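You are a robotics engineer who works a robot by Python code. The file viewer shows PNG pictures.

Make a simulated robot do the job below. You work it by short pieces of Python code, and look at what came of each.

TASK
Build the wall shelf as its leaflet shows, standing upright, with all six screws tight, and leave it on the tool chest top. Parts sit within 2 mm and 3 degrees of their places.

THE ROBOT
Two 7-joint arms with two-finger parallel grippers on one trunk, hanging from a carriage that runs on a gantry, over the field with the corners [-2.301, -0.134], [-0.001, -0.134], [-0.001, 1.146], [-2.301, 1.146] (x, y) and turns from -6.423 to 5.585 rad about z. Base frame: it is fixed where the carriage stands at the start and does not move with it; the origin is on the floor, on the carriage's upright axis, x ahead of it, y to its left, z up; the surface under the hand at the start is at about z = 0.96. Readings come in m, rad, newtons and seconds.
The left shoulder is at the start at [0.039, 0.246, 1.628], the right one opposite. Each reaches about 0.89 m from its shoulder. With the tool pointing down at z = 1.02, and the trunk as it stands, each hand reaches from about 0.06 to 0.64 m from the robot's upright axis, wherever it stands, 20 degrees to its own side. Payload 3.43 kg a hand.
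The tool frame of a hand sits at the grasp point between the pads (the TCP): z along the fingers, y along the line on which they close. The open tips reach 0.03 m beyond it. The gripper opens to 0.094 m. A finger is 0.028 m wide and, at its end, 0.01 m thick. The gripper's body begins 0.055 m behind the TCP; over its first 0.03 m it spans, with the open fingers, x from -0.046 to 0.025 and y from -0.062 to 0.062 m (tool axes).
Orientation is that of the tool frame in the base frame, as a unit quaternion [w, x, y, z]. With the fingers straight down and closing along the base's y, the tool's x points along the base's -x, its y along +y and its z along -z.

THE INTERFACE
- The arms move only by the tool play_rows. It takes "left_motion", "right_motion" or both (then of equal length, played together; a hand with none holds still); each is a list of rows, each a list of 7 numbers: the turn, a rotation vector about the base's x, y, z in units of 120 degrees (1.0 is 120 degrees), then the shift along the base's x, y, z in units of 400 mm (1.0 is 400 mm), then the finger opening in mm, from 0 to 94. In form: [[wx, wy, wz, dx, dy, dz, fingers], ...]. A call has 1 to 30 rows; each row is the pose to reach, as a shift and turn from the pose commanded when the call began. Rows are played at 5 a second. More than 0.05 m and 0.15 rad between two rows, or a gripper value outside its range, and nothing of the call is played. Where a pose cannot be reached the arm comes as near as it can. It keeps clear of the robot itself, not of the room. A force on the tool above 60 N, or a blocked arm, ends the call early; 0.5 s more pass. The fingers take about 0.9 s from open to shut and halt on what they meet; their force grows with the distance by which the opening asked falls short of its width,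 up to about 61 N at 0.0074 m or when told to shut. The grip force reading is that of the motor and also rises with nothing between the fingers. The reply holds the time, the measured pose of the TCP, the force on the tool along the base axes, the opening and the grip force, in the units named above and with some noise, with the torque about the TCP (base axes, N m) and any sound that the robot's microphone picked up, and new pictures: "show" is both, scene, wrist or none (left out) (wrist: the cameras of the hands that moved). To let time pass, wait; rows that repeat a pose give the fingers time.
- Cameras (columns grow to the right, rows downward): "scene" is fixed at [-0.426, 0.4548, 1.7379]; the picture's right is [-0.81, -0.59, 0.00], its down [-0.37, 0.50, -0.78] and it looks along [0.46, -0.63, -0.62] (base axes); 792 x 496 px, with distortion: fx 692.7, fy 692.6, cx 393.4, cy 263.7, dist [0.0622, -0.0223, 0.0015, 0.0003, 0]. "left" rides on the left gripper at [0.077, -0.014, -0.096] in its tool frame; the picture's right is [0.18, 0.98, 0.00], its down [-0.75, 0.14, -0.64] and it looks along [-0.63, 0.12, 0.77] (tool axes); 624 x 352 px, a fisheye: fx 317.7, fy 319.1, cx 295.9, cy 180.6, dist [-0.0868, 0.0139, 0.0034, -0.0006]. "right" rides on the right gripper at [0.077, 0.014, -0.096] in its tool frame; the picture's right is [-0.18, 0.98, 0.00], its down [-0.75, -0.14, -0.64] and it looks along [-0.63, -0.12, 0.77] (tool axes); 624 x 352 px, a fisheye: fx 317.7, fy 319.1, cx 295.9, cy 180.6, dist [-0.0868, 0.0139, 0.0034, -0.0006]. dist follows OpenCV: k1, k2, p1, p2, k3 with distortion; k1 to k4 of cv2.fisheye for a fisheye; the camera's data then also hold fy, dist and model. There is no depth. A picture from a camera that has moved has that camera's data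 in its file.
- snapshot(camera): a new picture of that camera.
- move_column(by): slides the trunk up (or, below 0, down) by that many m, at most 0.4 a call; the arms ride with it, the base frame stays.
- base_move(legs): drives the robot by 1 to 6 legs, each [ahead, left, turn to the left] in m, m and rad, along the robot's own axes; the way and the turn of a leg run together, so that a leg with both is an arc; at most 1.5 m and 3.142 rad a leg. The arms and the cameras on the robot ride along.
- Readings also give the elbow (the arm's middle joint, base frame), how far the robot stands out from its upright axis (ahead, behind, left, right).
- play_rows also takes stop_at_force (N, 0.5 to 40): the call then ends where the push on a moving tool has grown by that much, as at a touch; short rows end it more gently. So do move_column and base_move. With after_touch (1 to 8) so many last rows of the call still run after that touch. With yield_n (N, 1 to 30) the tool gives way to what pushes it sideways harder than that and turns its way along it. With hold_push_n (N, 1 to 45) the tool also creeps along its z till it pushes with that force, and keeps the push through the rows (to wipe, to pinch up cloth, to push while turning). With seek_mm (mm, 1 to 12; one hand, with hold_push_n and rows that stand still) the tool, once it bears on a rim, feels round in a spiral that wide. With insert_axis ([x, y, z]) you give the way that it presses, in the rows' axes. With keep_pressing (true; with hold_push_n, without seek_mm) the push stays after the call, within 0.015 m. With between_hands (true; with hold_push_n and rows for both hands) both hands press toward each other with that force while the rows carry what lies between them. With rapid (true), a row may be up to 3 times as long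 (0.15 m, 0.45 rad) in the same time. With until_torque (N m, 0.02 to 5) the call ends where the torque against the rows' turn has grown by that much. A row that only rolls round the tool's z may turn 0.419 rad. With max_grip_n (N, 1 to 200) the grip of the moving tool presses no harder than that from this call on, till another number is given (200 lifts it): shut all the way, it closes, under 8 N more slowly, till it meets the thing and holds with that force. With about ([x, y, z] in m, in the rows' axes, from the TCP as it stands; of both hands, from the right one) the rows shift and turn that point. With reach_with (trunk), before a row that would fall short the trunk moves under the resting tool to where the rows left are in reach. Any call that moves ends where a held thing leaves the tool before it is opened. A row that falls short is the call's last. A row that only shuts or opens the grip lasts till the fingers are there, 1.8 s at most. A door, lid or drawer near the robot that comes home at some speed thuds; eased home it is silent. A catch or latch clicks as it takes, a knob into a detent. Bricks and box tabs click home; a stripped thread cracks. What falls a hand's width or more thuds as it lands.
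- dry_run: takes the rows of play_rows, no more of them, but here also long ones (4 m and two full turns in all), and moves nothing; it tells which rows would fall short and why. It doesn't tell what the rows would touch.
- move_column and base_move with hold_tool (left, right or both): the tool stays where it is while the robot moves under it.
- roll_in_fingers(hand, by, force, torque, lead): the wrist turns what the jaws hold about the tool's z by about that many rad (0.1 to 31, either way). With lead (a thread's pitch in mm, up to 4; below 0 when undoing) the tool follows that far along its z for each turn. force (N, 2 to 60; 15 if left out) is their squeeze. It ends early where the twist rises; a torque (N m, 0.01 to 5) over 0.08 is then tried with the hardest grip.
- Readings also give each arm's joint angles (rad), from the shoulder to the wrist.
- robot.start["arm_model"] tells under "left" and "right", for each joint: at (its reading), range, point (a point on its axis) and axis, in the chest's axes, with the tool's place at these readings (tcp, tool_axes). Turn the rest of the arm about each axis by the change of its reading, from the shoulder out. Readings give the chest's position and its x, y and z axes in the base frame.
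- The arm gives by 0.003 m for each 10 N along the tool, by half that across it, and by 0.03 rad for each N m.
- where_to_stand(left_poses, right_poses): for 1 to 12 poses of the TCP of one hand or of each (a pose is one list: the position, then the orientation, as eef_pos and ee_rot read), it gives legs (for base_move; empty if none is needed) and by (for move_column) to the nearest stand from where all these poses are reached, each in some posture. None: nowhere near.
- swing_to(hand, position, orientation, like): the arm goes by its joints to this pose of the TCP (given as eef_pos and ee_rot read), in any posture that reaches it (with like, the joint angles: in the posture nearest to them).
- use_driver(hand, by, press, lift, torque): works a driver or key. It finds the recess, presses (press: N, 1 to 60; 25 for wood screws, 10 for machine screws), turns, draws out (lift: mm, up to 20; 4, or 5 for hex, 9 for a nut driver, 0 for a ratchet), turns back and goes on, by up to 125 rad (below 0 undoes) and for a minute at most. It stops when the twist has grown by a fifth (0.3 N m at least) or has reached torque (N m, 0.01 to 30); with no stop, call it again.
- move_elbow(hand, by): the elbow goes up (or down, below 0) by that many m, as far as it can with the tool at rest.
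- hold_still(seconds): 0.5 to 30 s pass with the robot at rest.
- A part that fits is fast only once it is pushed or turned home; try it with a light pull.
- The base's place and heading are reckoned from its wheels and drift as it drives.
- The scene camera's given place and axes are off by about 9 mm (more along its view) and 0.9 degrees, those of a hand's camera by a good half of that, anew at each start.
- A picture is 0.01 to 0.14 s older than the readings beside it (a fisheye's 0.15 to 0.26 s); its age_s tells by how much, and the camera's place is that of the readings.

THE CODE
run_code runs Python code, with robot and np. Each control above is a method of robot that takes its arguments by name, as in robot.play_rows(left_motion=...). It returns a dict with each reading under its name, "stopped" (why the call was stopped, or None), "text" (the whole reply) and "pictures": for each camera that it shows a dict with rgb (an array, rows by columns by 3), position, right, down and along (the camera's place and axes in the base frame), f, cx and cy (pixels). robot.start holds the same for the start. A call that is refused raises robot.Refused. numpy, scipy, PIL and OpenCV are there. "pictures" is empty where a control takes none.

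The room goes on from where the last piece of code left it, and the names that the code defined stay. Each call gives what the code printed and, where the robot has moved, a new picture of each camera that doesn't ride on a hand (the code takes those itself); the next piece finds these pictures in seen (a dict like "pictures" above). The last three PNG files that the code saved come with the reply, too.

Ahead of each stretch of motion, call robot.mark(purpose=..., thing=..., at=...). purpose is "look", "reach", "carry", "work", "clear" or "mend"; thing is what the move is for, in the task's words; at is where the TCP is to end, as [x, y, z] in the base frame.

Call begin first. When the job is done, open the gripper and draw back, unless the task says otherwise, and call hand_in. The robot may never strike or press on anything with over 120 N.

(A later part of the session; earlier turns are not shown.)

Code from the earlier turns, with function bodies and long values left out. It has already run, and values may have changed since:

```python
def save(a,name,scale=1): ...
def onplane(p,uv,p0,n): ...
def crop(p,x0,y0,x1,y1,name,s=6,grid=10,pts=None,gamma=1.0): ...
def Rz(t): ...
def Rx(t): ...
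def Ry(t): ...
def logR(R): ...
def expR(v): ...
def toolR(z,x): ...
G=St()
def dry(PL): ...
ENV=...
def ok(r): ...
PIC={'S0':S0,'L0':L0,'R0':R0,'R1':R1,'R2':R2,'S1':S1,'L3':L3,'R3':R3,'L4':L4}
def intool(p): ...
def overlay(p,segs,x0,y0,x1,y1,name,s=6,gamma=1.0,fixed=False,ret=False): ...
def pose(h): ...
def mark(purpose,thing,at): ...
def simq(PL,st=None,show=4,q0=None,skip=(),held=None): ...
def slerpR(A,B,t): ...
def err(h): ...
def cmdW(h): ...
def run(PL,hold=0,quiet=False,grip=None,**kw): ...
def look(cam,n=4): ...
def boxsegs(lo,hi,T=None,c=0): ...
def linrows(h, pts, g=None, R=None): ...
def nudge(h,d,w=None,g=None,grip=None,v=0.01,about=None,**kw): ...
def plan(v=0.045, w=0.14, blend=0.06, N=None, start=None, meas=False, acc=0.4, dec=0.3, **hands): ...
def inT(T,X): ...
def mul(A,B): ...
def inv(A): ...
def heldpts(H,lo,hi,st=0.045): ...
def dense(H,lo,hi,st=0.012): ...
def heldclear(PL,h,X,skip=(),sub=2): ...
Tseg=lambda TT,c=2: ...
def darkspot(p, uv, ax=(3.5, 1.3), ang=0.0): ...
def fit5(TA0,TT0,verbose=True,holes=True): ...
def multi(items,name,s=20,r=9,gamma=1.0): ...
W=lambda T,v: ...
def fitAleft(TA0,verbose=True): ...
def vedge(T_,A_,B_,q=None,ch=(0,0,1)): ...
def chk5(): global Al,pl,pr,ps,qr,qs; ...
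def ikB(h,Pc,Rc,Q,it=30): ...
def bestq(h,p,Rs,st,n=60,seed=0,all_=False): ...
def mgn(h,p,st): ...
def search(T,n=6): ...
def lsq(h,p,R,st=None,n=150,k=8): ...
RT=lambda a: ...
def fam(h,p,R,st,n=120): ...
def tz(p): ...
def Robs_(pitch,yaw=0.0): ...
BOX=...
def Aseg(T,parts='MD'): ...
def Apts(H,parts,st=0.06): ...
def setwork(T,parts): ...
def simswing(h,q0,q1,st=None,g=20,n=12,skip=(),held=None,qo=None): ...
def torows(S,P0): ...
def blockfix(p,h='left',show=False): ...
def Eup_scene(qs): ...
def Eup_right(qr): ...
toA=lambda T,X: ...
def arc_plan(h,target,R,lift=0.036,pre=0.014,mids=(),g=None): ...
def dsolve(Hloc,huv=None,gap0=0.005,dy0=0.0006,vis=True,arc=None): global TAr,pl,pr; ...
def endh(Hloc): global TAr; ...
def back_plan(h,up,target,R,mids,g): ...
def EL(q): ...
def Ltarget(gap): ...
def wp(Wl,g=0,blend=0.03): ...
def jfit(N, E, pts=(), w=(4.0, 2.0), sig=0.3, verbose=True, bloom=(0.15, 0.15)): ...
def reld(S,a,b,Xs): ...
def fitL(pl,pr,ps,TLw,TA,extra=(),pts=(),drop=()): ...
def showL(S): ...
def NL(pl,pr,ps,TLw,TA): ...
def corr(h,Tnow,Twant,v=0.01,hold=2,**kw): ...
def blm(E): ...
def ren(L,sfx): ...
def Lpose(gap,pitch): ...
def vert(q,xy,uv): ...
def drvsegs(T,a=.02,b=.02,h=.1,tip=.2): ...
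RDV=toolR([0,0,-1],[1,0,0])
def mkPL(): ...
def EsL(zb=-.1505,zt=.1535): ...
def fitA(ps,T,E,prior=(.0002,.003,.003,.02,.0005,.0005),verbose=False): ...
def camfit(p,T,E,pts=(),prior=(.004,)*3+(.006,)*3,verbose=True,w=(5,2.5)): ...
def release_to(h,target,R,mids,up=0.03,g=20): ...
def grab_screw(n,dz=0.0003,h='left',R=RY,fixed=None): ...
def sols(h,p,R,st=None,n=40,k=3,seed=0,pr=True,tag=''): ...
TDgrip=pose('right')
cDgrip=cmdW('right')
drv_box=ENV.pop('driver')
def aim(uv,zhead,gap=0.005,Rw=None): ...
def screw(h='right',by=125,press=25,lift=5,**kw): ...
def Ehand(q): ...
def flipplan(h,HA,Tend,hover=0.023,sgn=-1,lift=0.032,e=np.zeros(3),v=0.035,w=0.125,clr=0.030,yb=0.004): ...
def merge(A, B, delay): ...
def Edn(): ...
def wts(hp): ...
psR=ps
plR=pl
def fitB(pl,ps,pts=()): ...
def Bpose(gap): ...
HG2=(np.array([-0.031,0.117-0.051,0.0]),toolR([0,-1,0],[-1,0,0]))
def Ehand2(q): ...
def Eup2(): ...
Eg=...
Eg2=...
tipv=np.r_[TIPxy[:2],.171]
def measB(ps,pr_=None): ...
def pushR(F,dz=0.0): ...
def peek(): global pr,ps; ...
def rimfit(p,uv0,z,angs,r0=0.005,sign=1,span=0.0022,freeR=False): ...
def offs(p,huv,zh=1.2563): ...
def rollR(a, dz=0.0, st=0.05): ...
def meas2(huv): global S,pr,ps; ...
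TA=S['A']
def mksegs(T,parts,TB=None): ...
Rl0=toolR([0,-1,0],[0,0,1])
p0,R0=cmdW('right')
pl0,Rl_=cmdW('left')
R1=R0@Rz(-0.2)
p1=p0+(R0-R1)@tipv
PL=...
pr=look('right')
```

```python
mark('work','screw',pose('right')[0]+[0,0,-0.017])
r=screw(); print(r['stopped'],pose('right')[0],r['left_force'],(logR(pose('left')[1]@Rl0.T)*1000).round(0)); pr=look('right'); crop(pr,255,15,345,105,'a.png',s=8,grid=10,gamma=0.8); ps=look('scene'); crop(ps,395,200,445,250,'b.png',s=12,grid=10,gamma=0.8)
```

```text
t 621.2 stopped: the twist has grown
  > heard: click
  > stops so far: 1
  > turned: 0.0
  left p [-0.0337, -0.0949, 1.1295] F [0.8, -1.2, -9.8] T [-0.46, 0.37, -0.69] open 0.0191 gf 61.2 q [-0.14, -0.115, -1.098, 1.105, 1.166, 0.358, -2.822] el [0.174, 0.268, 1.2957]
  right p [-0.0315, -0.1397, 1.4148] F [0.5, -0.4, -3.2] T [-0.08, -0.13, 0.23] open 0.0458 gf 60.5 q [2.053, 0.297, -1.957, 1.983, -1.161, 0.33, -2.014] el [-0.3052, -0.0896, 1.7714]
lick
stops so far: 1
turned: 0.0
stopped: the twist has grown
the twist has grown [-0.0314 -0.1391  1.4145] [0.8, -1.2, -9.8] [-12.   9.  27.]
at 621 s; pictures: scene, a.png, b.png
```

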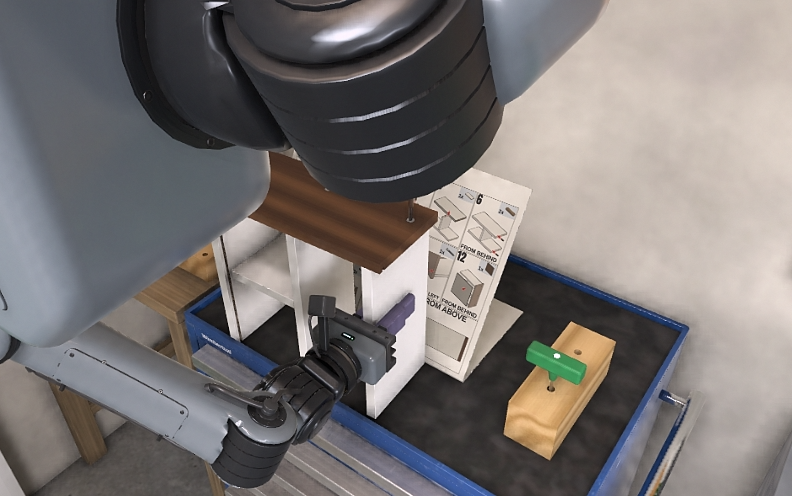

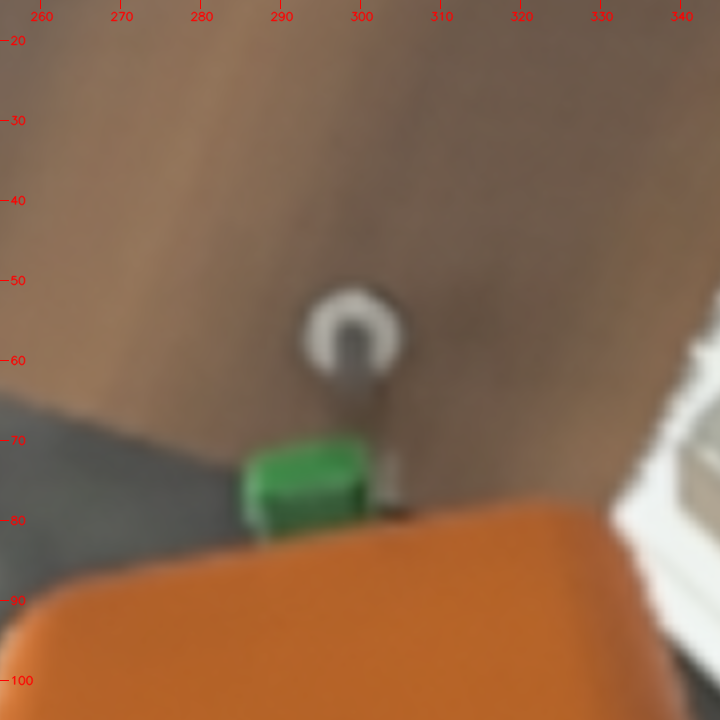

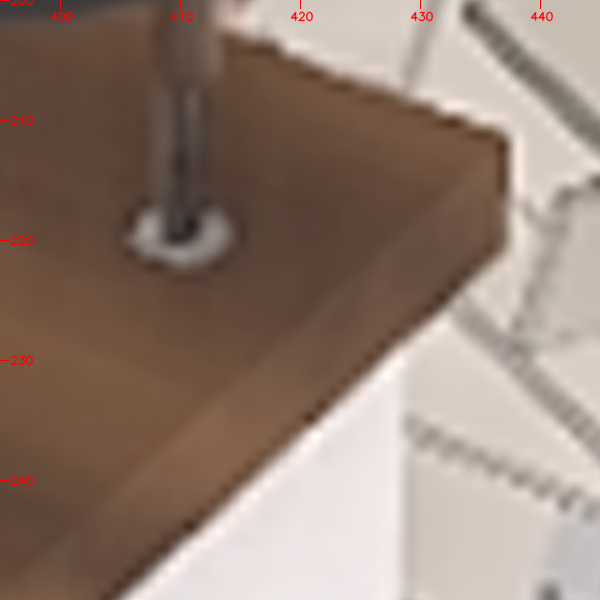

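```python
print(TDgrip,cDgrip if 'cDgrip' in globals() else None)
pr0,Rr0=cmdW('right'); print(pr0,err('right'))
hov=np.array([-0.2351,-0.2683,1.137+0.078+0.004])
PR=plan(right=[(pr0+[0,0,0.014],Rr0,None,0.006,0.008),(np.array([-0.11,-0.15,1.44]),slerpR(Rr0,RDV,0.3),None,0.05),(np.array([-0.225,-0.25,1.36]),RDV,None,0.06),(hov+[0,0,0.04],RDV,None,0.02),(hov,RDV,None)])
p0,R0=cmdW('left'); Pg=mul(TA,HG2); Rm=Rx(0.008)@Ry(-0.003)@Rz(0.008)@Rl0; pd=p0+[0,0,-0.004]
PLl=plan(start={'left':(pd,R0,36.)},v=0.04,left=[(pd+[0,0.104,0],Rm,38,0.025),(Pg[0]+[0.003,0.112,0.002],Rm,40,0.025),(Pg[0]+[0.003,0.10,0.002],Rm,40)])
PLl={'left':((p0,R0,0.),[(p0,R0,0.)]*2+[(p0+[0,0,-0.002],R0,0.),(pd,R0,0.),(pd,R0,36.)]+PLl['left'][1])}
PL=merge(PR,PLl,0); simq(PL,show=2); dry(PL)
```

```text
(array([-0.2343, -0.2701,  1.1373]), array([[ 1.    , -0.0022, -0.0026],
       [-0.0022, -1.    ,  0.0019],
       [-0.0026, -0.0019, -1.    ]])) (array([-0.2362, -0.2682,  1.1354]), array([[ 1., -0., -0.],
       [-0., -1.,  0.],
       [-0., -0., -1.]]))
[-0.0314 -0.1391  1.4145] [0. 0. 0. 0. 0. 0.]
right
  1 [-0.034 -0.139  1.428] e0.000 mg0.29 [ 2.08  0.31 -1.94  1.99 -1.17  0.36 -2.01] el[-0.31 -0.08  1.78] w_L 0.152 oth0.22 cg0.178 | held w_L 0.011
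  3 [-0.066 -0.144  1.434] e0.000 mg0.27 [ 2.1   0.4  -1.96  2.03 -1.19  0.36 -1.99] el[-0.34 -0.07  1.78] w_L 0.158 oth0.24 cg0.178 | held w_L 0.018
  5 [-0.137 -0.174  1.421] e0.000 mg0.25 [ 2.1   0.56 -2.04  2.02 -1.22  0.32 -2.  ] el[-0.39 -0.06  1.77] w_L 0.158 oth0.27 cg0.179 | held w_L 0.079
  7 [-0.193 -0.222  1.381] e0.000 mg0.28 [ 2.02  0.63 -2.14  1.86 -1.19  0.27 -2.03] el[-0.41 -0.06  1.74] w_L 0.165 oth0.32 cg0.179 | held key 0.116
  9 [-0.229 -0.258  1.316] e0.000 mg0.35 [ 1.89  0.63 -2.21  1.69 -1.1   0.21 -2.07] el[-0.42 -0.07  1.7 ] leaf 0.136 oth0.36 cg0.180 | held key 0.077
  11 [-0.235 -0.268  1.245] e0.000 mg0.31 [ 1.75  0.58 -2.25  1.56 -0.99  0.16 -2.12] el[-0.4  -0.09  1.66] leaf 0.115 oth0.38 cg0.181 | held dblock 0.043
  13 [-0.235 -0.268  1.219] e0.000 mg0.30 [ 1.69  0.57 -2.26  1.51 -0.95  0.14 -2.13] el[-0.4  -0.09  1.65] leaf 0.092 oth0.36 cg0.181 | held dblock 0.017
left
  1 [-0.029 -0.094  1.127] e0.000 mg0.17 [-0.14 -0.11 -1.09  1.11  1.17  0.34 -2.84] el[0.18 0.27 1.3 ] w_B -0.009 oth0.24 cg0.170 
  3 [-0.029 -0.094  1.123] e0.000 mg0.18 [-0.14 -0.12 -1.08  1.09  1.17  0.35 -2.82] el[0.17 0.27 1.3 ] w_B -0.009 oth0.25 cg0.170 
  5 [-0.029 -0.081  1.123] e0.000 mg0.18 [-0.17 -0.11 -1.1   1.11  1.18  0.36 -2.83] el[0.18 0.28 1.3 ] w_B 0.000 oth0.27 cg0.169 
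  7 [-0.028 -0.01   1.123] e0.000 mg0.18 [-0.28 -0.05 -1.17  1.18  1.25  0.42 -2.82] el[0.19 0.32 1.3 ] w_B 0.002 oth0.32 cg0.166 
  9 [0.041 0.007 1.125] e0.000 mg0.20 [-0.32  0.16 -1.18  1.38  1.26  0.38 -2.8 ] el[0.26 0.34 1.3 ] w_M 0.034 oth0.37 cg0.168 
  11 [0.096 0.    1.127] e0.000 mg0.23 [-0.33  0.3  -1.16  1.49  1.24  0.35 -2.76] el[0.31 0.34 1.31] w_M 0.026 oth0.38 cg0.170 
  13 [ 0.097 -0.008  1.127] e0.000 mg0.24 [-0.32  0.3  -1.15  1.49  1.23  0.33 -2.76] el[0.31 0.34 1.31] w_M 0.018 oth0.36 cg0.171 
14 rows; dry: every row is in reach
at 621 s; pictures: scene
```

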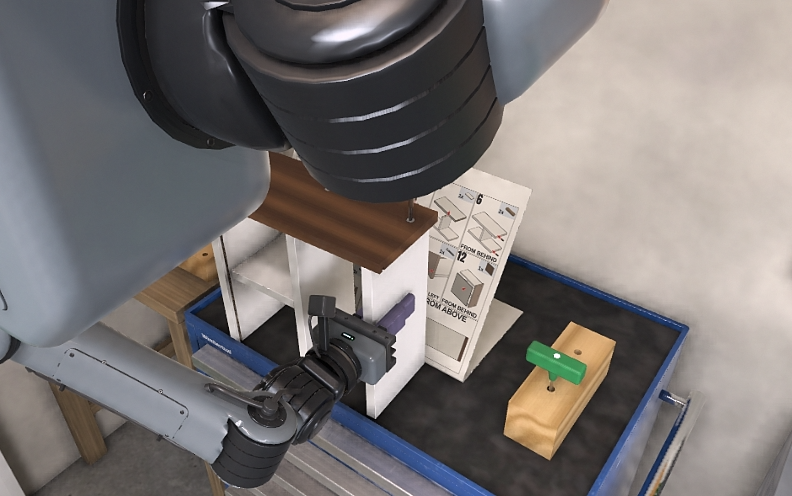

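```python
mark('carry','electric driver',hov)
r=ok(run(PL,hold=1)); pr=look('right'); ps=look('scene'); pl=look('left')
crop(pr,255,10,345,100,'a.png',s=8,grid=10,gamma=0.8); crop(ps,550,290,620,380,'b.png',s=8,grid=10)
S=measB(ps)
```

```text
t 624.9 stopped: None
  > left joints allow a turn about the tool's z of: [0.175, -5.061]
  > right joints allow a turn about the tool's z of: [5.411, -1.047]
  > stops so far: 1
  right p [-0.2323, -0.2699, 1.2185] F [-0.1, 1.1, -2.7] T [0.01, 0.03, 0.01] open 0.0458 gf 60.7 q [1.676, 0.578, -2.222, 1.508, -0.984, 0.126, -2.143] el [-0.3968, -0.0955, 1.6407]
  left p [0.0921, -0.0083, 1.1318] F [0.1, 0.0, 0.3] T [-0.02, 0.02, 0.0] open 0.0402 gf 0.0 q [-0.319, 0.298, -1.159, 1.51, 1.23, 0.337, -2.787] el [0.3068, 0.3353, 1.307]
  pose right [-0.2333 -0.2683  1.2192] err [ 1.8  0.   0.2  3.3  0.5 -9.1]
  pose left [ 0.0934 -0.007   1.1312] err [-3.5  0.7  4.4 -6.8 -0.9 -1.6]
s [-0. -0.  0. -0.  0. -0.]
A [  0.03   1.97   3.9  -22.11  -0.36  -0.91]
B [ -0.01  -2.01   3.33 -28.06   0.06  -0.11]
bloom 0.05 [(14, 0.03, 0.11), (14, -0.07, 0.07), (14, -0.01, 0.07), (14, 0.02, 0.09), (6, -0.11, 0.05), (14, 0.03, 0.11), (14, 0.02, 0.12), (14, 0.02, 0.16), (14, 0.02, 0.09), (14, -0.03, 0.11)]
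rel (mm, part axes)
 [[-0.11 -1.21  0.09]
 [-0.06 -1.21  0.42]
 [-0.04 -1.21  0.63]
 [-0.14 -1.21 -0.14]] sd [[0.35, 0.83, 0.54], [0.37, 0.83, 0.55], [0.41, 0.83, 0.59], [0.39, 0.83, 0.59]] rot [-5.9  0.4  0.8]
at 625 s; pictures: scene, a.png, b.png
```

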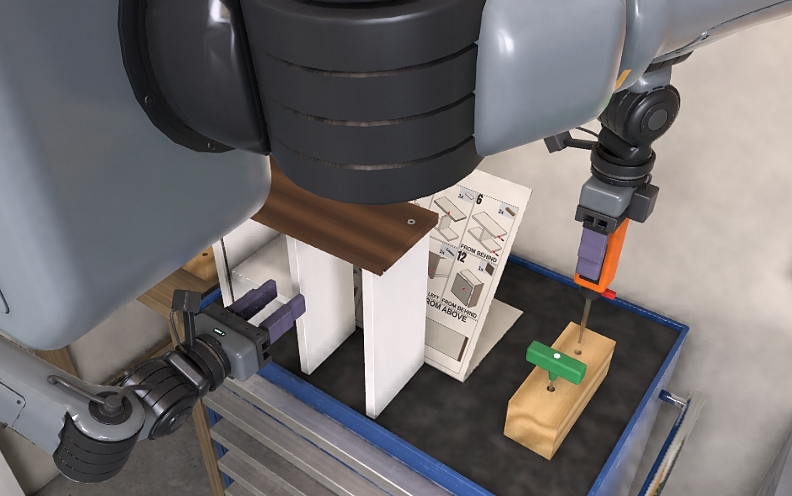

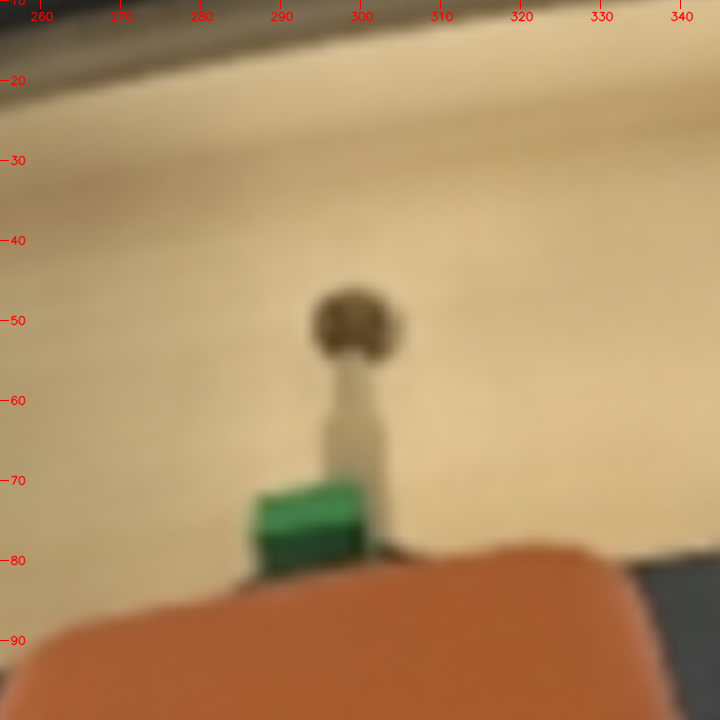

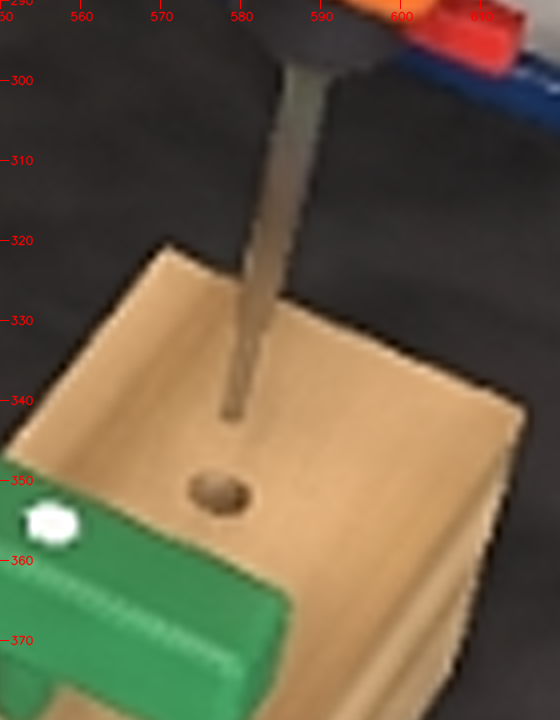

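```python
TA=S['A']; setwork(TA,'MDTLB')
p_,R_=pose('right'); X=onplane(intool(pr),[(299.4,50.7)],[0,0,p_[2]-1.03],[0,0,1])[0]; d=R_@(X-tipv); d[2]=0; print(X,d*1000)
c0,Rc=cmdW('right'); w=logR(RDV@R_.T); R1=expR(w)@Rc; c1=c0+d+(Rc-R1)@tipv; dz=1.137-p_[2]
mark('carry','electric driver',[p_[0]+d[0],p_[1]+d[1],1.137])
r=run(linrows('right',[(c1+[0,0,-0.008],0.004),(c1+[0,0,dz-0.003],0.005)],R=R1),stop_at_force=5,quiet=True); print(r['stopped'],r['right_force'],r['right_ft_torque'],pose('right')[0])
ps=look('scene'); crop(ps,530,290,630,400,'b.png',s=6,grid=10)
```

```text
[-0.003   0.0001  0.1892] [-1.2628 -0.2276  0.    ]
stopped in row 19 (right hand): the force on the tool changed by as much as was asked; the commanded pose now lies on the row's line, as far along as the tool got [1.0, -0.6, -2.3] [-0.03, -0.22, -0.01] [-0.2358 -0.268   1.1367]
at 629 s; pictures: scene, b.png
```

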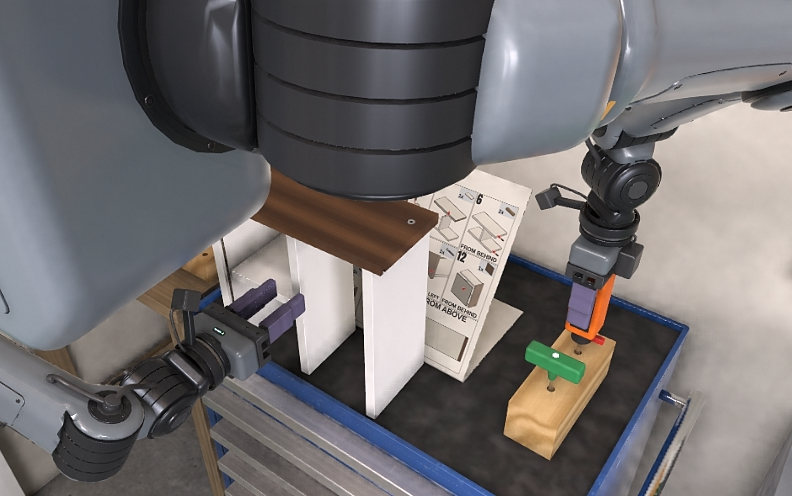

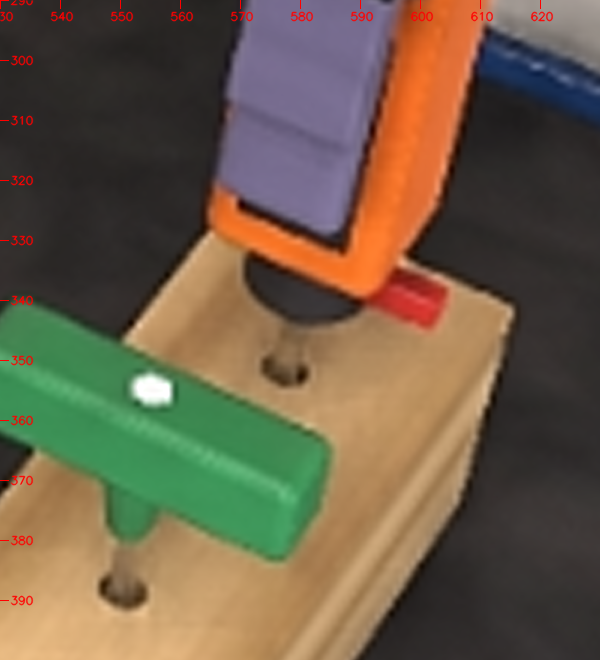

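```python
print({k:(v.get('cam'),v.get('epoch')) for k,v in PIC.items()} if isinstance(PIC,dict) else type(PIC))
save(psR['rgb'],'a.png',1.5)
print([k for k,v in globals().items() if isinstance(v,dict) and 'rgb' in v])
print(BOX); print(ENV['back'],ENV['rack'])
```

```text
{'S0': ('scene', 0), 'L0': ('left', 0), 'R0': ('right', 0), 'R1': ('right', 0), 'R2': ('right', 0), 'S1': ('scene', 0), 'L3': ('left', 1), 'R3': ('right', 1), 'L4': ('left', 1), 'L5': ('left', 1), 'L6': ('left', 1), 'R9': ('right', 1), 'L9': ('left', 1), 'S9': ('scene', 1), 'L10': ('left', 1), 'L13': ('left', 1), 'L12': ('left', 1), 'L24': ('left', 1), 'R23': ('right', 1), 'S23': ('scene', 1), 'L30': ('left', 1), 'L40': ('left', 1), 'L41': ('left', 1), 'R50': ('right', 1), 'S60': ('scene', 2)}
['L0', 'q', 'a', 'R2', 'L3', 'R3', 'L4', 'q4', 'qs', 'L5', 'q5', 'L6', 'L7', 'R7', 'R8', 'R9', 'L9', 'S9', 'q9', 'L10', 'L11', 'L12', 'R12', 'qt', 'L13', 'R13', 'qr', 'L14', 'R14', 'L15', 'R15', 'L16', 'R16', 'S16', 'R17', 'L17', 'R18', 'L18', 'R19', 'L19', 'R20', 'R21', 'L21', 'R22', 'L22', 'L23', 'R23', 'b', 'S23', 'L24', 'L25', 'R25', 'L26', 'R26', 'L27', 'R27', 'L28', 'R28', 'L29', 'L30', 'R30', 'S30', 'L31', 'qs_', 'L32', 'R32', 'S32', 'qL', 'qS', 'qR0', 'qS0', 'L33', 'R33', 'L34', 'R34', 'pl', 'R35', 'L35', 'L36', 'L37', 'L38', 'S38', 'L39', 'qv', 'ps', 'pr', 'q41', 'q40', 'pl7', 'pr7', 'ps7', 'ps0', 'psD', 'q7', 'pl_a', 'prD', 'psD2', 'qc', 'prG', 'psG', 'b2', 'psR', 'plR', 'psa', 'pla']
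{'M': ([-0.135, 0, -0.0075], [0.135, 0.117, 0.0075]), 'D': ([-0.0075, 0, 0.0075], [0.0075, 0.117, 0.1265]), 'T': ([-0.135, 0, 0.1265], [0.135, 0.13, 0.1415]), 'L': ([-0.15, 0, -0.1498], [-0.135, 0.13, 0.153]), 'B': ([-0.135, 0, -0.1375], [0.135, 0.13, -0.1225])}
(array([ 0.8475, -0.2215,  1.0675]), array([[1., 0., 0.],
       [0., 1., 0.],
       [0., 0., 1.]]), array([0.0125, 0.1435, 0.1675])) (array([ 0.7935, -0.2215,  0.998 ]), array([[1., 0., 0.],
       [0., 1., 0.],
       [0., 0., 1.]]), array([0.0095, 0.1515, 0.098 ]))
at 629 s; pictures: a.png
```

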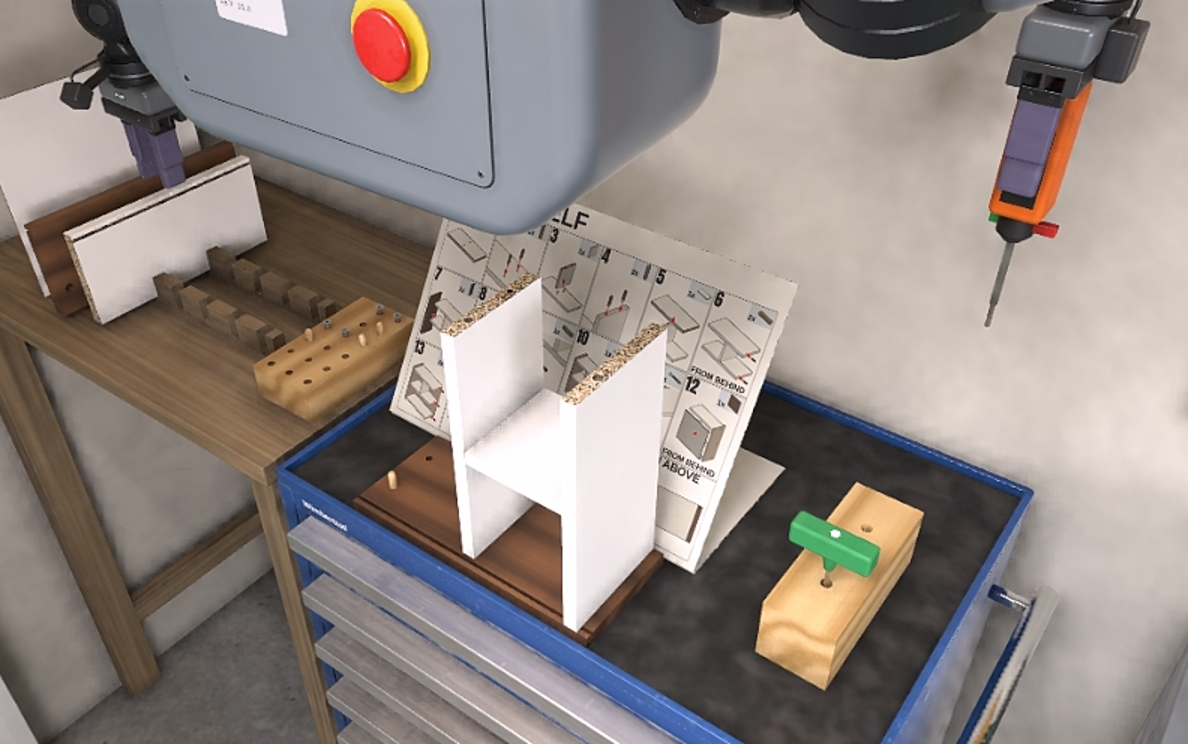

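```python
sg=[(a,b,0) for a,b,*_ in boxsegs([0.848,-0.361,0.9655],[0.851,-0.083,1.2245])]+[(a,b,1) for a,b,*_ in boxsegs([0.786,-0.373,0.9655],[0.801,-0.072,1.0955])]
overlay(psR,sg,0,20,220,240,'a.png',s=4.5); overlay(plR,sg,0,0,624,352,'b.png',s=1.8); overlay(PIC['S0'],sg,0,20,220,240,'c.png',s=4.5)
```

```text
at 629 s; pictures: a.png, b.png, c.png
```

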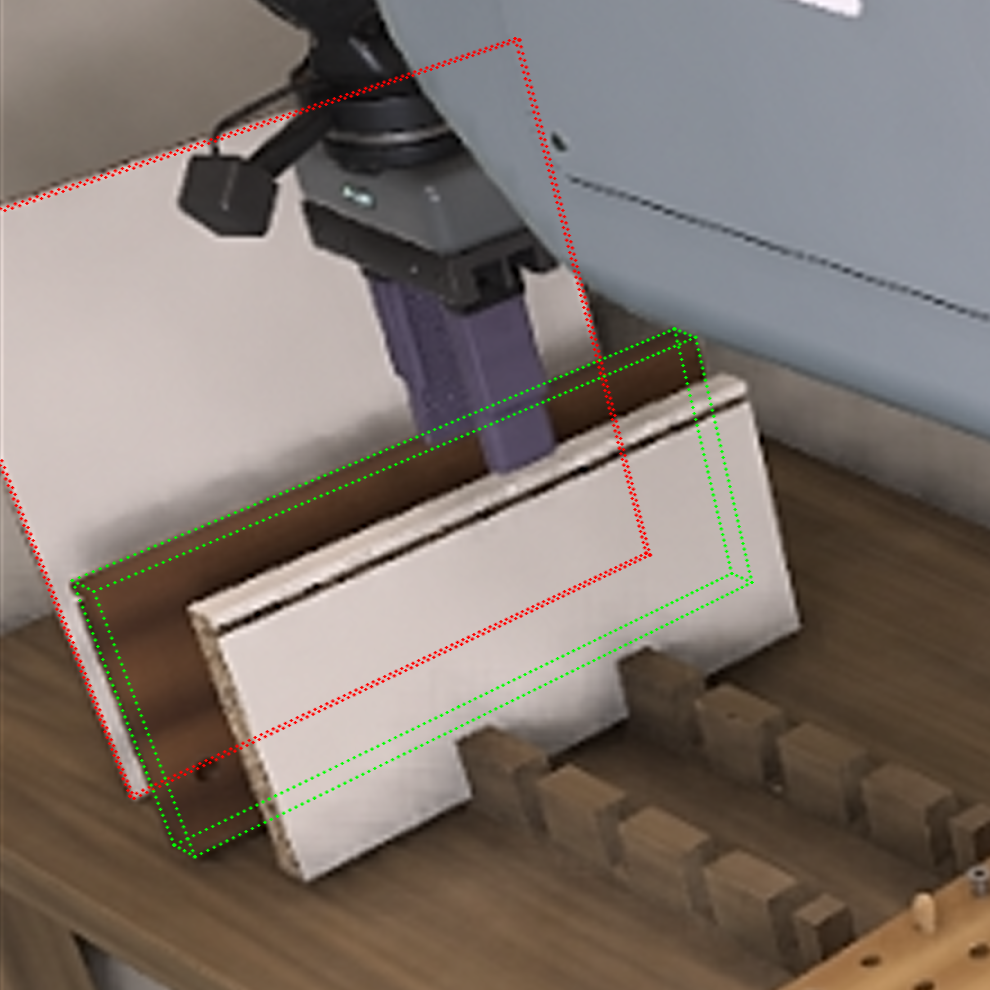

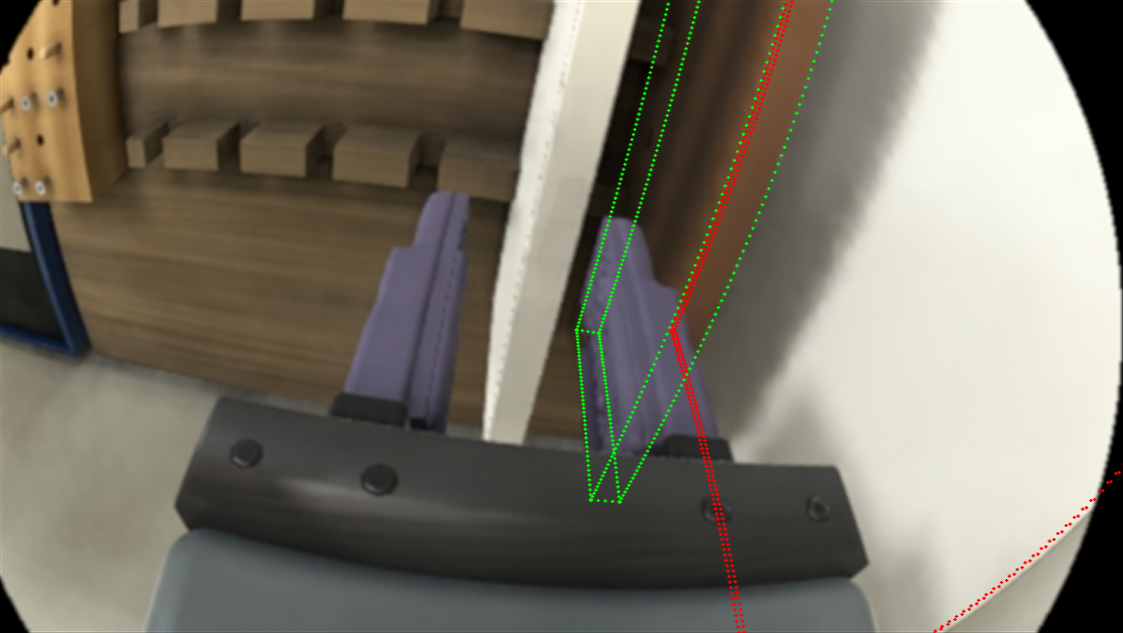

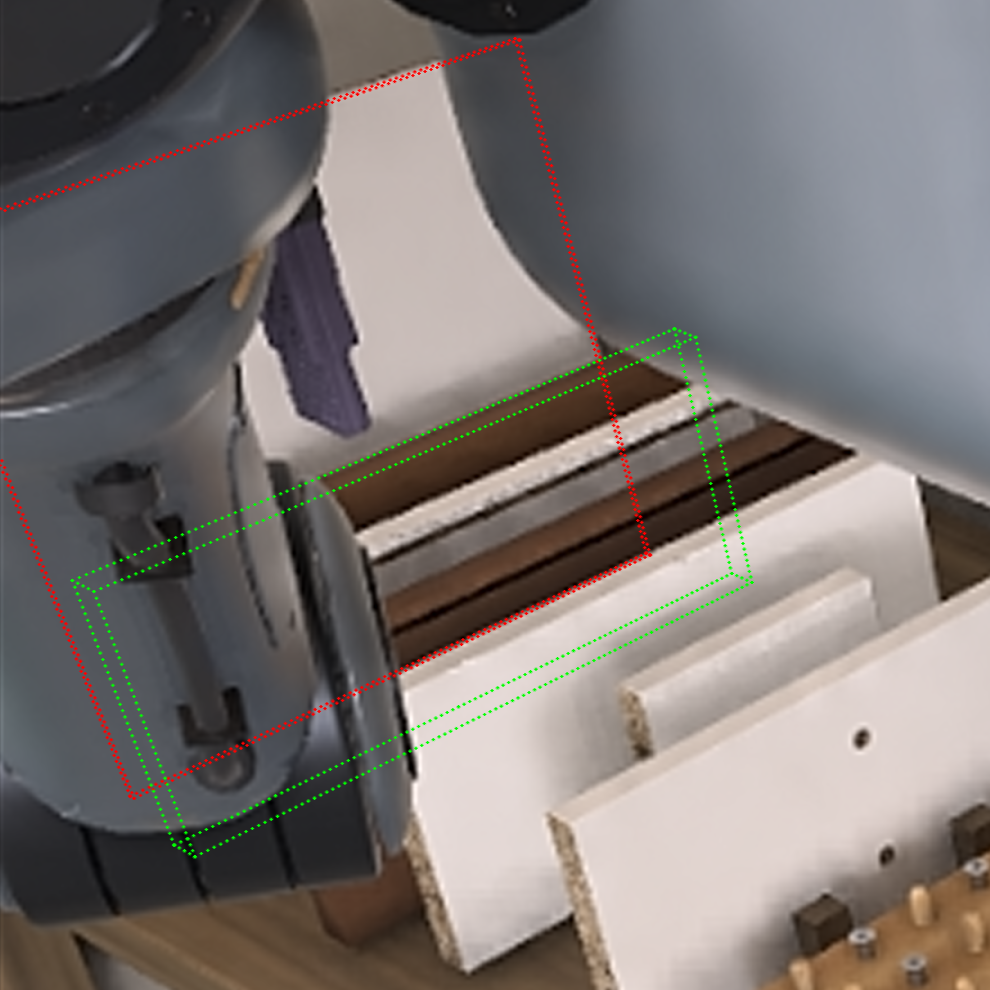

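```python
def RP(al): return toolR([0,-np.cos(al),-np.sin(al)],[0,-np.sin(al),np.cos(al)])
for al in (0,0.35):
  for y,th,z in [(0.267,-1.52,1.628),(0.267,-1.52,1.45),(0.16,-1.52,1.628),(0.16,-1.52,1.5),(0.16,-1.52,1.4),(0.267,-1.52,1.35),(0.16,-1.3,1.45),(0.16,-1.75,1.45)]:
    sols('left',[0.8495,-0.115,1.16],RP(al),st=(-0.004,y,th,z),n=16,k=2,tag='al%.2f y%.2f th%.2f z%.2f'%(al,y,th,z))
```

```text
al0.00 y0.27 th-1.52 z1.63 none
al0.00 y0.27 th-1.52 z1.45  mg0.48 [ 0.05  1.12  0.04  0.51 -0.23  1.07 -2.22] el[0.55 0.22 1.31] | mg0.39 [ 0.14  1.12 -0.34  0.43  0.42  1.09 -1.64] el[0.55 0.2  1.3 ] 
al0.00 y0.16 th-1.52 z1.63 none
al0.00 y0.16 th-1.52 z1.50  mg0.36 [-0.16  1.07  0.18  0.4  -0.23  1.29 -2.28] el[0.54 0.14 1.34] | mg0.22 [-0.02  1.03 -0.1   0.26  0.39  1.35 -1.73] el[0.53 0.12 1.32] 
al0.00 y0.16 th-1.52 z1.40  mg0.52 [-0.63  1.05  0.84  0.85 -0.55  1.01 -2.38] el[0.55 0.22 1.27] | mg0.34 [-0.81  1.12  0.53  0.9   0.37  1.02 -1.66] el[0.55 0.23 1.29] 
al0.00 y0.27 th-1.52 z1.35  mg0.75 [-0.4   1.18  0.59  0.89 -0.35  0.86 -2.16] el[0.56 0.28 1.24] | mg0.59 [-0.56  1.27  0.35  0.9   0.27  0.86 -1.65] el[0.57 0.28 1.26] 
al0.00 y0.16 th-1.30 z1.45  mg0.63 [ 0.16  1.12 -0.15  0.66 -0.23  1.08 -2.21] el[0.55 0.22 1.3 ] | mg0.60 [ 0.21  1.13 -0.47  0.63  0.35  1.08 -1.72] el[0.55 0.21 1.3 ] 
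al0.00 y0.16 th-1.75 z1.45  mg0.32 [-0.83  0.92  0.69  0.6   0.36  1.26 -1.71] el[0.53 0.15 1.3 ] | mg0.32 [-0.83  0.94  0.94  0.57 -0.44  1.27 -2.38] el[0.54 0.14 1.32] 
al0.35 y0.27 th-1.52 z1.63 none
al0.35 y0.27 th-1.52 z1.45  mg0.76 [-0.32  1.35 -0.07  0.8   0.04  0.82 -1.78] el[0.57 0.25 1.37] | mg0.63 [ 0.18  1.4  -0.97  0.67  0.62  0.76 -1.26] el[0.57 0.22 1.37] 
al0.35 y0.16 th-1.52 z1.63 none
al0.35 y0.16 th-1.52 z1.50  mg0.56 [-0.6   1.16  0.47  0.75 -0.44  0.92 -2.31] el[0.56 0.19 1.38] | mg0.43 [-0.72  1.22  0.26  0.8   0.13  0.94 -1.83] el[0.56 0.2  1.4 ] 
al0.35 y0.16 th-1.52 z1.40  mg0.42 [-0.73  1.14  1.03  0.87 -0.95  0.68 -2.56] el[0.56 0.21 1.3 ] | mg0.41 [ 1.98  1.98 -2.15  1.05 -0.34  0.84 -2.06] el[0.56 0.24 1.34] 
al0.35 y0.27 th-1.52 z1.35  mg0.89 [ 0.77  1.68 -1.49  0.96  0.49  0.71 -1.26] el[0.58 0.26 1.36] | mg0.74 [ 0.08  1.68 -0.99  0.89  0.73  0.64 -1.06] el[0.58 0.24 1.36] 
al0.35 y0.16 th-1.30 z1.45  mg0.86 [ 0.07  1.37 -0.45  0.9  -0.04  0.84 -1.87] el[0.57 0.24 1.37] | mg0.83 [ 0.42  1.42 -1.04  0.87  0.35  0.82 -1.55] el[0.57 0.23 1.38] 
al0.35 y0.16 th-1.75 z1.45  mg0.36 [ 1.92  2.21 -2.17  0.88 -0.24  1.   -2.08] el[0.54 0.19 1.37] | mg0.14 [ 0.56  1.02  2.28  0.87  0.28 -1.87  1.02] el[ 0.52 -0.04  1.31]
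at 629 s; pictures: none, as the robot has not moved
```

```python
Pg=mul(TA,HG2)
Tt,qc=camfit(pl,TA,Eg,w=(6,3)); print(Tt[0],(logR(Tt[1]@Pg[1].T)*1000).round(1),'want',Pg[0],'meas',pose('left')[0],'cmd',cmdW('left')[0])
overlay(qc,mksegs(TA,'MDTLB'),40,0,600,300,'a.png',s=2,fixed=True)
print(drv_box)
```

```text
c [ 0.6   0.44 -2.18 -8.31 -3.47 -0.35]
A [-0. -0. -0. -0.  0.  0.]
bloom -0.08 [(14, -0.11, 0.27), (12, -0.01, 1.05), (8, 0.03, 0.7), (14, -0.11, 0.19), (8, 0.44, 0.19), (14, -0.79, 0.53), (14, -0.09, 0.14), (11, 0.39, 0.27)]
[ 0.094  -0.0066  1.1291] [ -4.3  -5.9 -22.2] want [ 0.0977 -0.1057  1.1248] meas [ 0.0934 -0.0068  1.1321] cmd [ 0.097  -0.0077  1.1268]
(array([-0.235, -0.27 ,  1.043]), array([[1., 0., 0.],
       [0., 1., 0.],
       [0., 0., 1.]]), array([0.022, 0.022, 0.143]))
at 629 s; pictures: a.png
```

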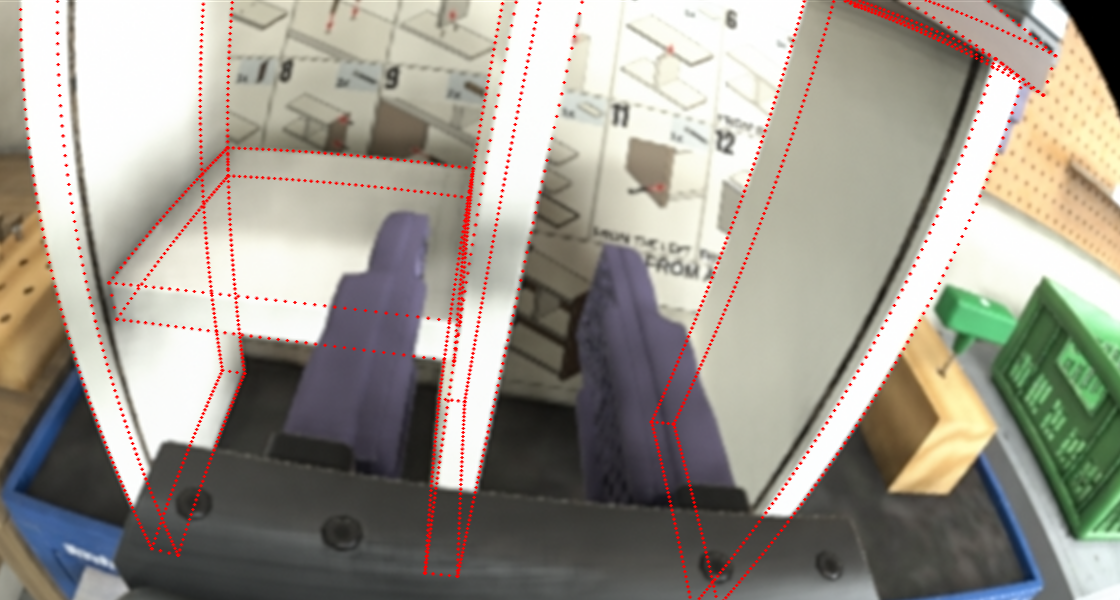

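```python
c0,Rc=cmdW('left'); tgt=c0+(Pg[0]-Tt[0])+[-0.0008,0,0.001]; Rt=Rz(0.020)@Ry(0.003)@Rc
PLl=plan(v=0.03,left=[(c0+[tgt[0]-c0[0],-0.02,tgt[2]-c0[2]],Rt,38,0.01),(tgt,Rt,36)])
p0,R0=cmdW('right'); RWAIT=(np.array([-0.235,-0.13,1.37]),Rz(-0.9)@RDV)
PR=plan(start={'right':(p0,R0,62.)},right=[(p0+[0,0,0.125],R0,62,0.03,0.035),(RWAIT[0],RWAIT[1],40)])
PR={'right':((p0,R0,0.),[(p0,R0,62.)]+PR['right'][1])}
G.held['right']=None; ENV['driver']=drv_box
PL=merge(PR,PLl,0); simq(PL,show=2,skip=('w_M',))
mark('clear','electric driver',RWAIT[0])
r=ok(run(PL,hold=1)); pl=look('left'); overlay(pl,mksegs(TA,'MDTLB'),40,0,600,300,'a.png',s=2)
```

```text
right
  1 [-0.236 -0.268  1.149] e0.000 mg0.40 [ 1.49  0.55 -2.16  1.36 -0.93  0.05 -2.24] el[-0.39 -0.09  1.58] driver 0.007 oth0.32 cg0.183 
  3 [-0.236 -0.268  1.209] e0.000 mg0.43 [ 1.61  0.61 -2.14  1.49 -1.02  0.07 -2.2 ] el[-0.41 -0.09  1.62] driver 0.007 oth0.32 cg0.182 
  5 [-0.236 -0.256  1.27 ] e0.000 mg0.33 [ 1.72  0.68 -2.09  1.63 -1.14  0.09 -2.07] el[-0.43 -0.07  1.65] driver 0.054 oth0.33 cg0.182 
  7 [-0.235 -0.217  1.302] e0.000 mg0.24 [ 1.77  0.78 -2.03  1.83 -1.22  0.05 -1.73] el[-0.45 -0.05  1.66] driver 0.086 oth0.32 cg0.184 
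  9 [-0.235 -0.177  1.333] e0.000 mg0.16 [ 1.82  0.86 -1.98  2.01 -1.31  0.05 -1.37] el[-0.47 -0.04  1.67] driver 0.123 oth0.32 cg0.184 
  11 [-0.235 -0.142  1.36 ] e0.000 mg0.10 [ 1.86  0.92 -1.93  2.16 -1.37  0.08 -1.06] el[-0.49 -0.02  1.68] driver 0.162 oth0.33 cg0.185 
  13 [-0.235 -0.13   1.37 ] e0.000 mg0.08 [ 1.88  0.94 -1.92  2.21 -1.39  0.09 -0.94] el[-0.49 -0.01  1.69] w_L 0.176 oth0.33 cg0.186 
left
  1 [ 0.1   -0.048  1.123] e0.000 mg0.24 [-0.25  0.27 -1.11  1.46  1.18  0.29 -2.76] el[0.3  0.31 1.3 ] w_D 0.006 oth0.31 cg0.173 
  3 [ 0.1   -0.099  1.123] e0.000 mg0.25 [-0.17  0.24 -1.08  1.41  1.12  0.23 -2.75] el[0.3  0.28 1.29] w_D 0.006 oth0.31 cg0.175 
  5 [ 0.1   -0.107  1.123] e0.000 mg0.25 [-0.15  0.24 -1.07  1.4   1.11  0.22 -2.75] el[0.29 0.28 1.29] w_D -0.000 oth0.32 cg0.176 
  7 [ 0.1   -0.107  1.123] e0.000 mg0.25 [-0.15  0.24 -1.07  1.4   1.11  0.22 -2.75] el[0.29 0.28 1.29] w_D -0.000 oth0.32 cg0.176 
  9 [ 0.1   -0.107  1.123] e0.000 mg0.25 [-0.15  0.24 -1.07  1.4   1.11  0.22 -2.75] el[0.29 0.28 1.29] w_D -0.000 oth0.31 cg0.176 
  11 [ 0.1   -0.107  1.123] e0.000 mg0.25 [-0.15  0.24 -1.07  1.4   1.11  0.22 -2.75] el[0.29 0.28 1.29] w_D -0.000 oth0.32 cg0.176 
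  13 [ 0.1   -0.107  1.123] e0.000 mg0.25 [-0.15  0.24 -1.07  1.4   1.11  0.22 -2.75] el[0.29 0.28 1.29] w_D -0.000 oth0.32 cg0.176 
t 633.1 stopped: None
  > left joints allow a turn about the tool's z of: [0.349, -4.014]
  > right joints allow a turn about the tool's z of: [3.84, -2.094]
  > stops so far: 1
  right p [-0.235, -0.1328, 1.3711] F [0.5, -0.5, 0.2] T [0.01, 0.02, 0.01] open 0.0398 gf 0.1 q [1.997, 0.904, -2.053, 2.21, -1.306, 0.131, -0.932] el [-0.4865, -0.0189, 1.7071]
  left p [0.097, -0.1068, 1.1294] F [-0.6, 0.1, -0.1] T [-0.01, 0.0, -0.02] open 0.0362 gf 0.1 q [-0.157, 0.244, -1.073, 1.433, 1.11, 0.216, -2.777] el [0.294, 0.2806, 1.2933]
  pose right [-0.2353 -0.1314  1.3711] err [-0.3 -1.4  1.1  4.3 -2.   0.4]
  pose left [ 0.0971 -0.1069  1.129 ] err [-2.7 -0.1  5.5 -4.8 -2.8  0. ]
at 633 s; pictures: scene, a.png
```

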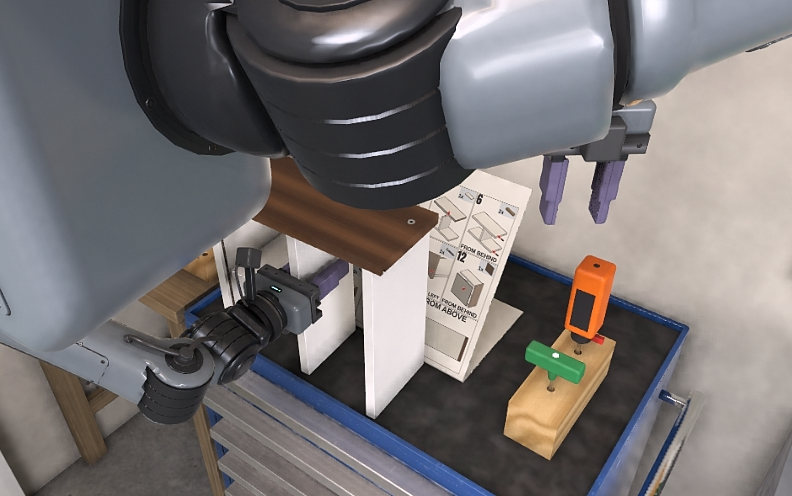

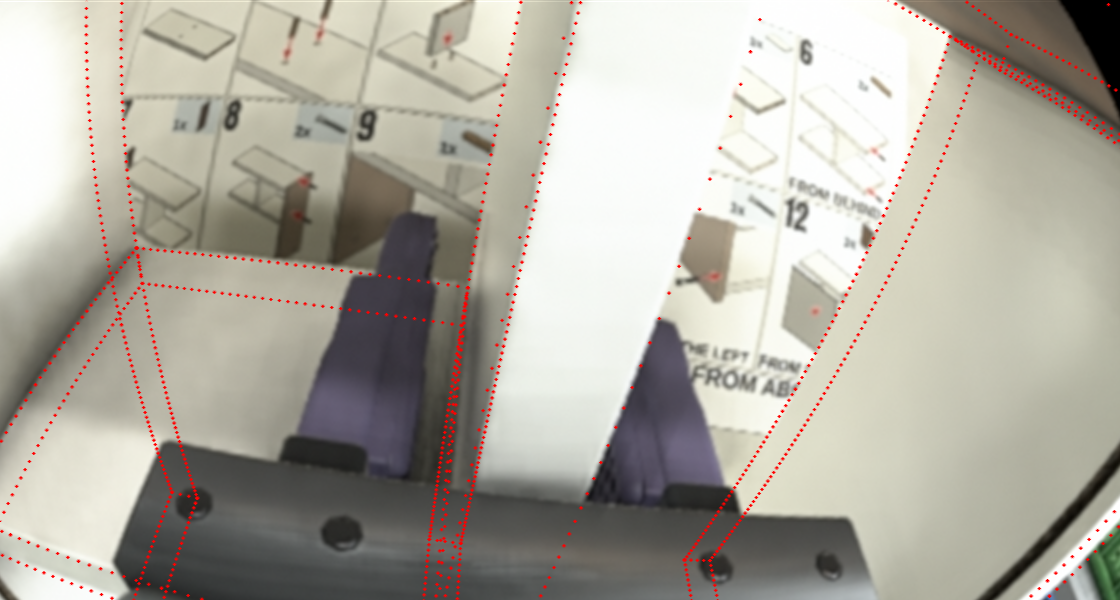

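```python
G.cmd['left']=(G.cmd['left'][0]+[0,0,0.005],G.cmd['left'][1])
mark('reach','middle shelf',pose('left')[0])
r=ok(nudge('left',[0,0,0],grip=0,quiet=True)); print(r['left_opening'],r['left_force'],r['left_ft_torque'])
pl=look('left'); Tt,qc=camfit(pl,TA,Eg2,w=(6,3)); HAm=mul(inv(TA),Tt); print(HAm[0],(logR(HAm[1]@HG2[1].T)*1000).round(1))
HA=(np.array([-0.033,0.0655,0.0]),HG2[1]); AH=inv(HA)
Xd0=Apts(AH,'MTLB',st=0.03); G.held['left']=Xd0
for k in list(ENV):
    if k.startswith('w_'): ENV.pop(k)
TA2=(np.array([0.085,-0.1695,1.1095]),Ry(-np.pi/2))
PL=flipplan('left',HA,TA2,hover=0.025,sgn=1,lift=0.04,clr=0.032,e=np.array([-0.002,0,0]))
simq(PL,show=3); heldclear(PL,'left',Xd0); dry(PL)
```

```text
0.019 [-0.7, 0.1, 0.2] [0.11, 0.0, 0.02]
c [ 0.43  1.33 -0.38  0.59  1.26 -0.6 ]
A [-0. -0. -0. -0. -0. -0.]
bloom -0.15 [(14, 0.46, 0.39), (14, -0.5, 0.17), (14, -0.03, 0.2), (11, 0.41, 1.54), (14, -0.92, 0.64), (13, 0.51, 0.45), (14, -0.06, 0.49)]
[-0.0348  0.0661 -0.0002] [ 1.2 -0.3  6.8]
left
  2 [ 0.099 -0.106  1.174] e0.000 mg0.25 [-0.19  0.31 -1.07  1.65  1.1   0.14 -2.76] el[0.32 0.29 1.3 ] leaf 0.133 oth0.29 cg0.179 | held rimF 0.018
  5 [ 0.094 -0.109  1.208] e0.000 mg0.42 [-0.22  0.31 -1.04  1.78  1.05  0.09 -2.5 ] el[0.32 0.3  1.3 ] leaf 0.145 oth0.27 cg0.181 | held leaf 0.021
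  8 [ 0.085 -0.115  1.211] e0.000 mg0.47 [-0.24  0.27 -0.99  1.79  0.99  0.09 -2.18] el[0.31 0.31 1.3 ] leaf 0.140 oth0.25 cg0.182 | held leaf 0.016
  11 [ 0.073 -0.125  1.204] e0.000 mg0.54 [-0.26  0.21 -0.94  1.74  0.93  0.12 -1.83] el[0.29 0.31 1.29] leaf 0.130 oth0.24 cg0.183 | held leaf 0.017
  14 [ 0.059 -0.135  1.198] e0.000 mg0.54 [-0.27  0.14 -0.88  1.69  0.86  0.15 -1.49] el[0.26 0.31 1.29] leaf 0.119 oth0.24 cg0.184 | held leaf 0.023
  17 [ 0.046 -0.146  1.191] e0.000 mg0.47 [-0.27  0.07 -0.82  1.64  0.78  0.2  -1.16] el[0.24 0.31 1.29] leaf 0.104 oth0.24 cg0.187 | held leaf -0.001
  20 [ 0.034 -0.156  1.184] e0.000 mg0.40 [-0.28 -0.   -0.75  1.58  0.7   0.25 -0.83] el[0.22 0.31 1.29] leaf 0.092 oth0.23 cg0.189 | held leaf -0.001
  23 [ 0.026 -0.163  1.162] e0.000 mg0.32 [-0.28 -0.08 -0.66  1.47  0.61  0.34 -0.48] el[0.19 0.31 1.3 ] leaf 0.075 oth0.23 cg0.193 | held leaf -0.002
  26 [ 0.022 -0.168  1.116] e0.000 mg0.23 [-0.25 -0.17 -0.54  1.26  0.5   0.51 -0.13] el[0.17 0.29 1.3 ] rimF 0.040 oth0.25 cg0.196 | held leaf -0.002
  28 [ 0.022 -0.17   1.102] e0.000 mg0.20 [-0.23 -0.2  -0.5   1.19  0.48  0.56 -0.04] el[0.16 0.28 1.3 ] rimF 0.028 oth0.26 cg0.197 | held leaf -0.001
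0:rimF 0 1:rimF 10 2:rimF 17 3:rimF 20 4:leaf 22 5:leaf 21 6:leaf 19 7:leaf 17 8:leaf 16 9:leaf 15 10:leaf 15 11:leaf 16 12:leaf 18 13:leaf 21 14:leaf 23 15:leaf 12 16:leaf 2 17:leaf -2 18:leaf -1 19:leaf -2 20:leaf -2 21:leaf -1 22:leaf -2 23:leaf -2 24:leaf -1 25:leaf -2 26:leaf -2 27:leaf -2 28:leaf -2
29 rows; dry: every row is in reach
at 634 s; pictures: scene
```

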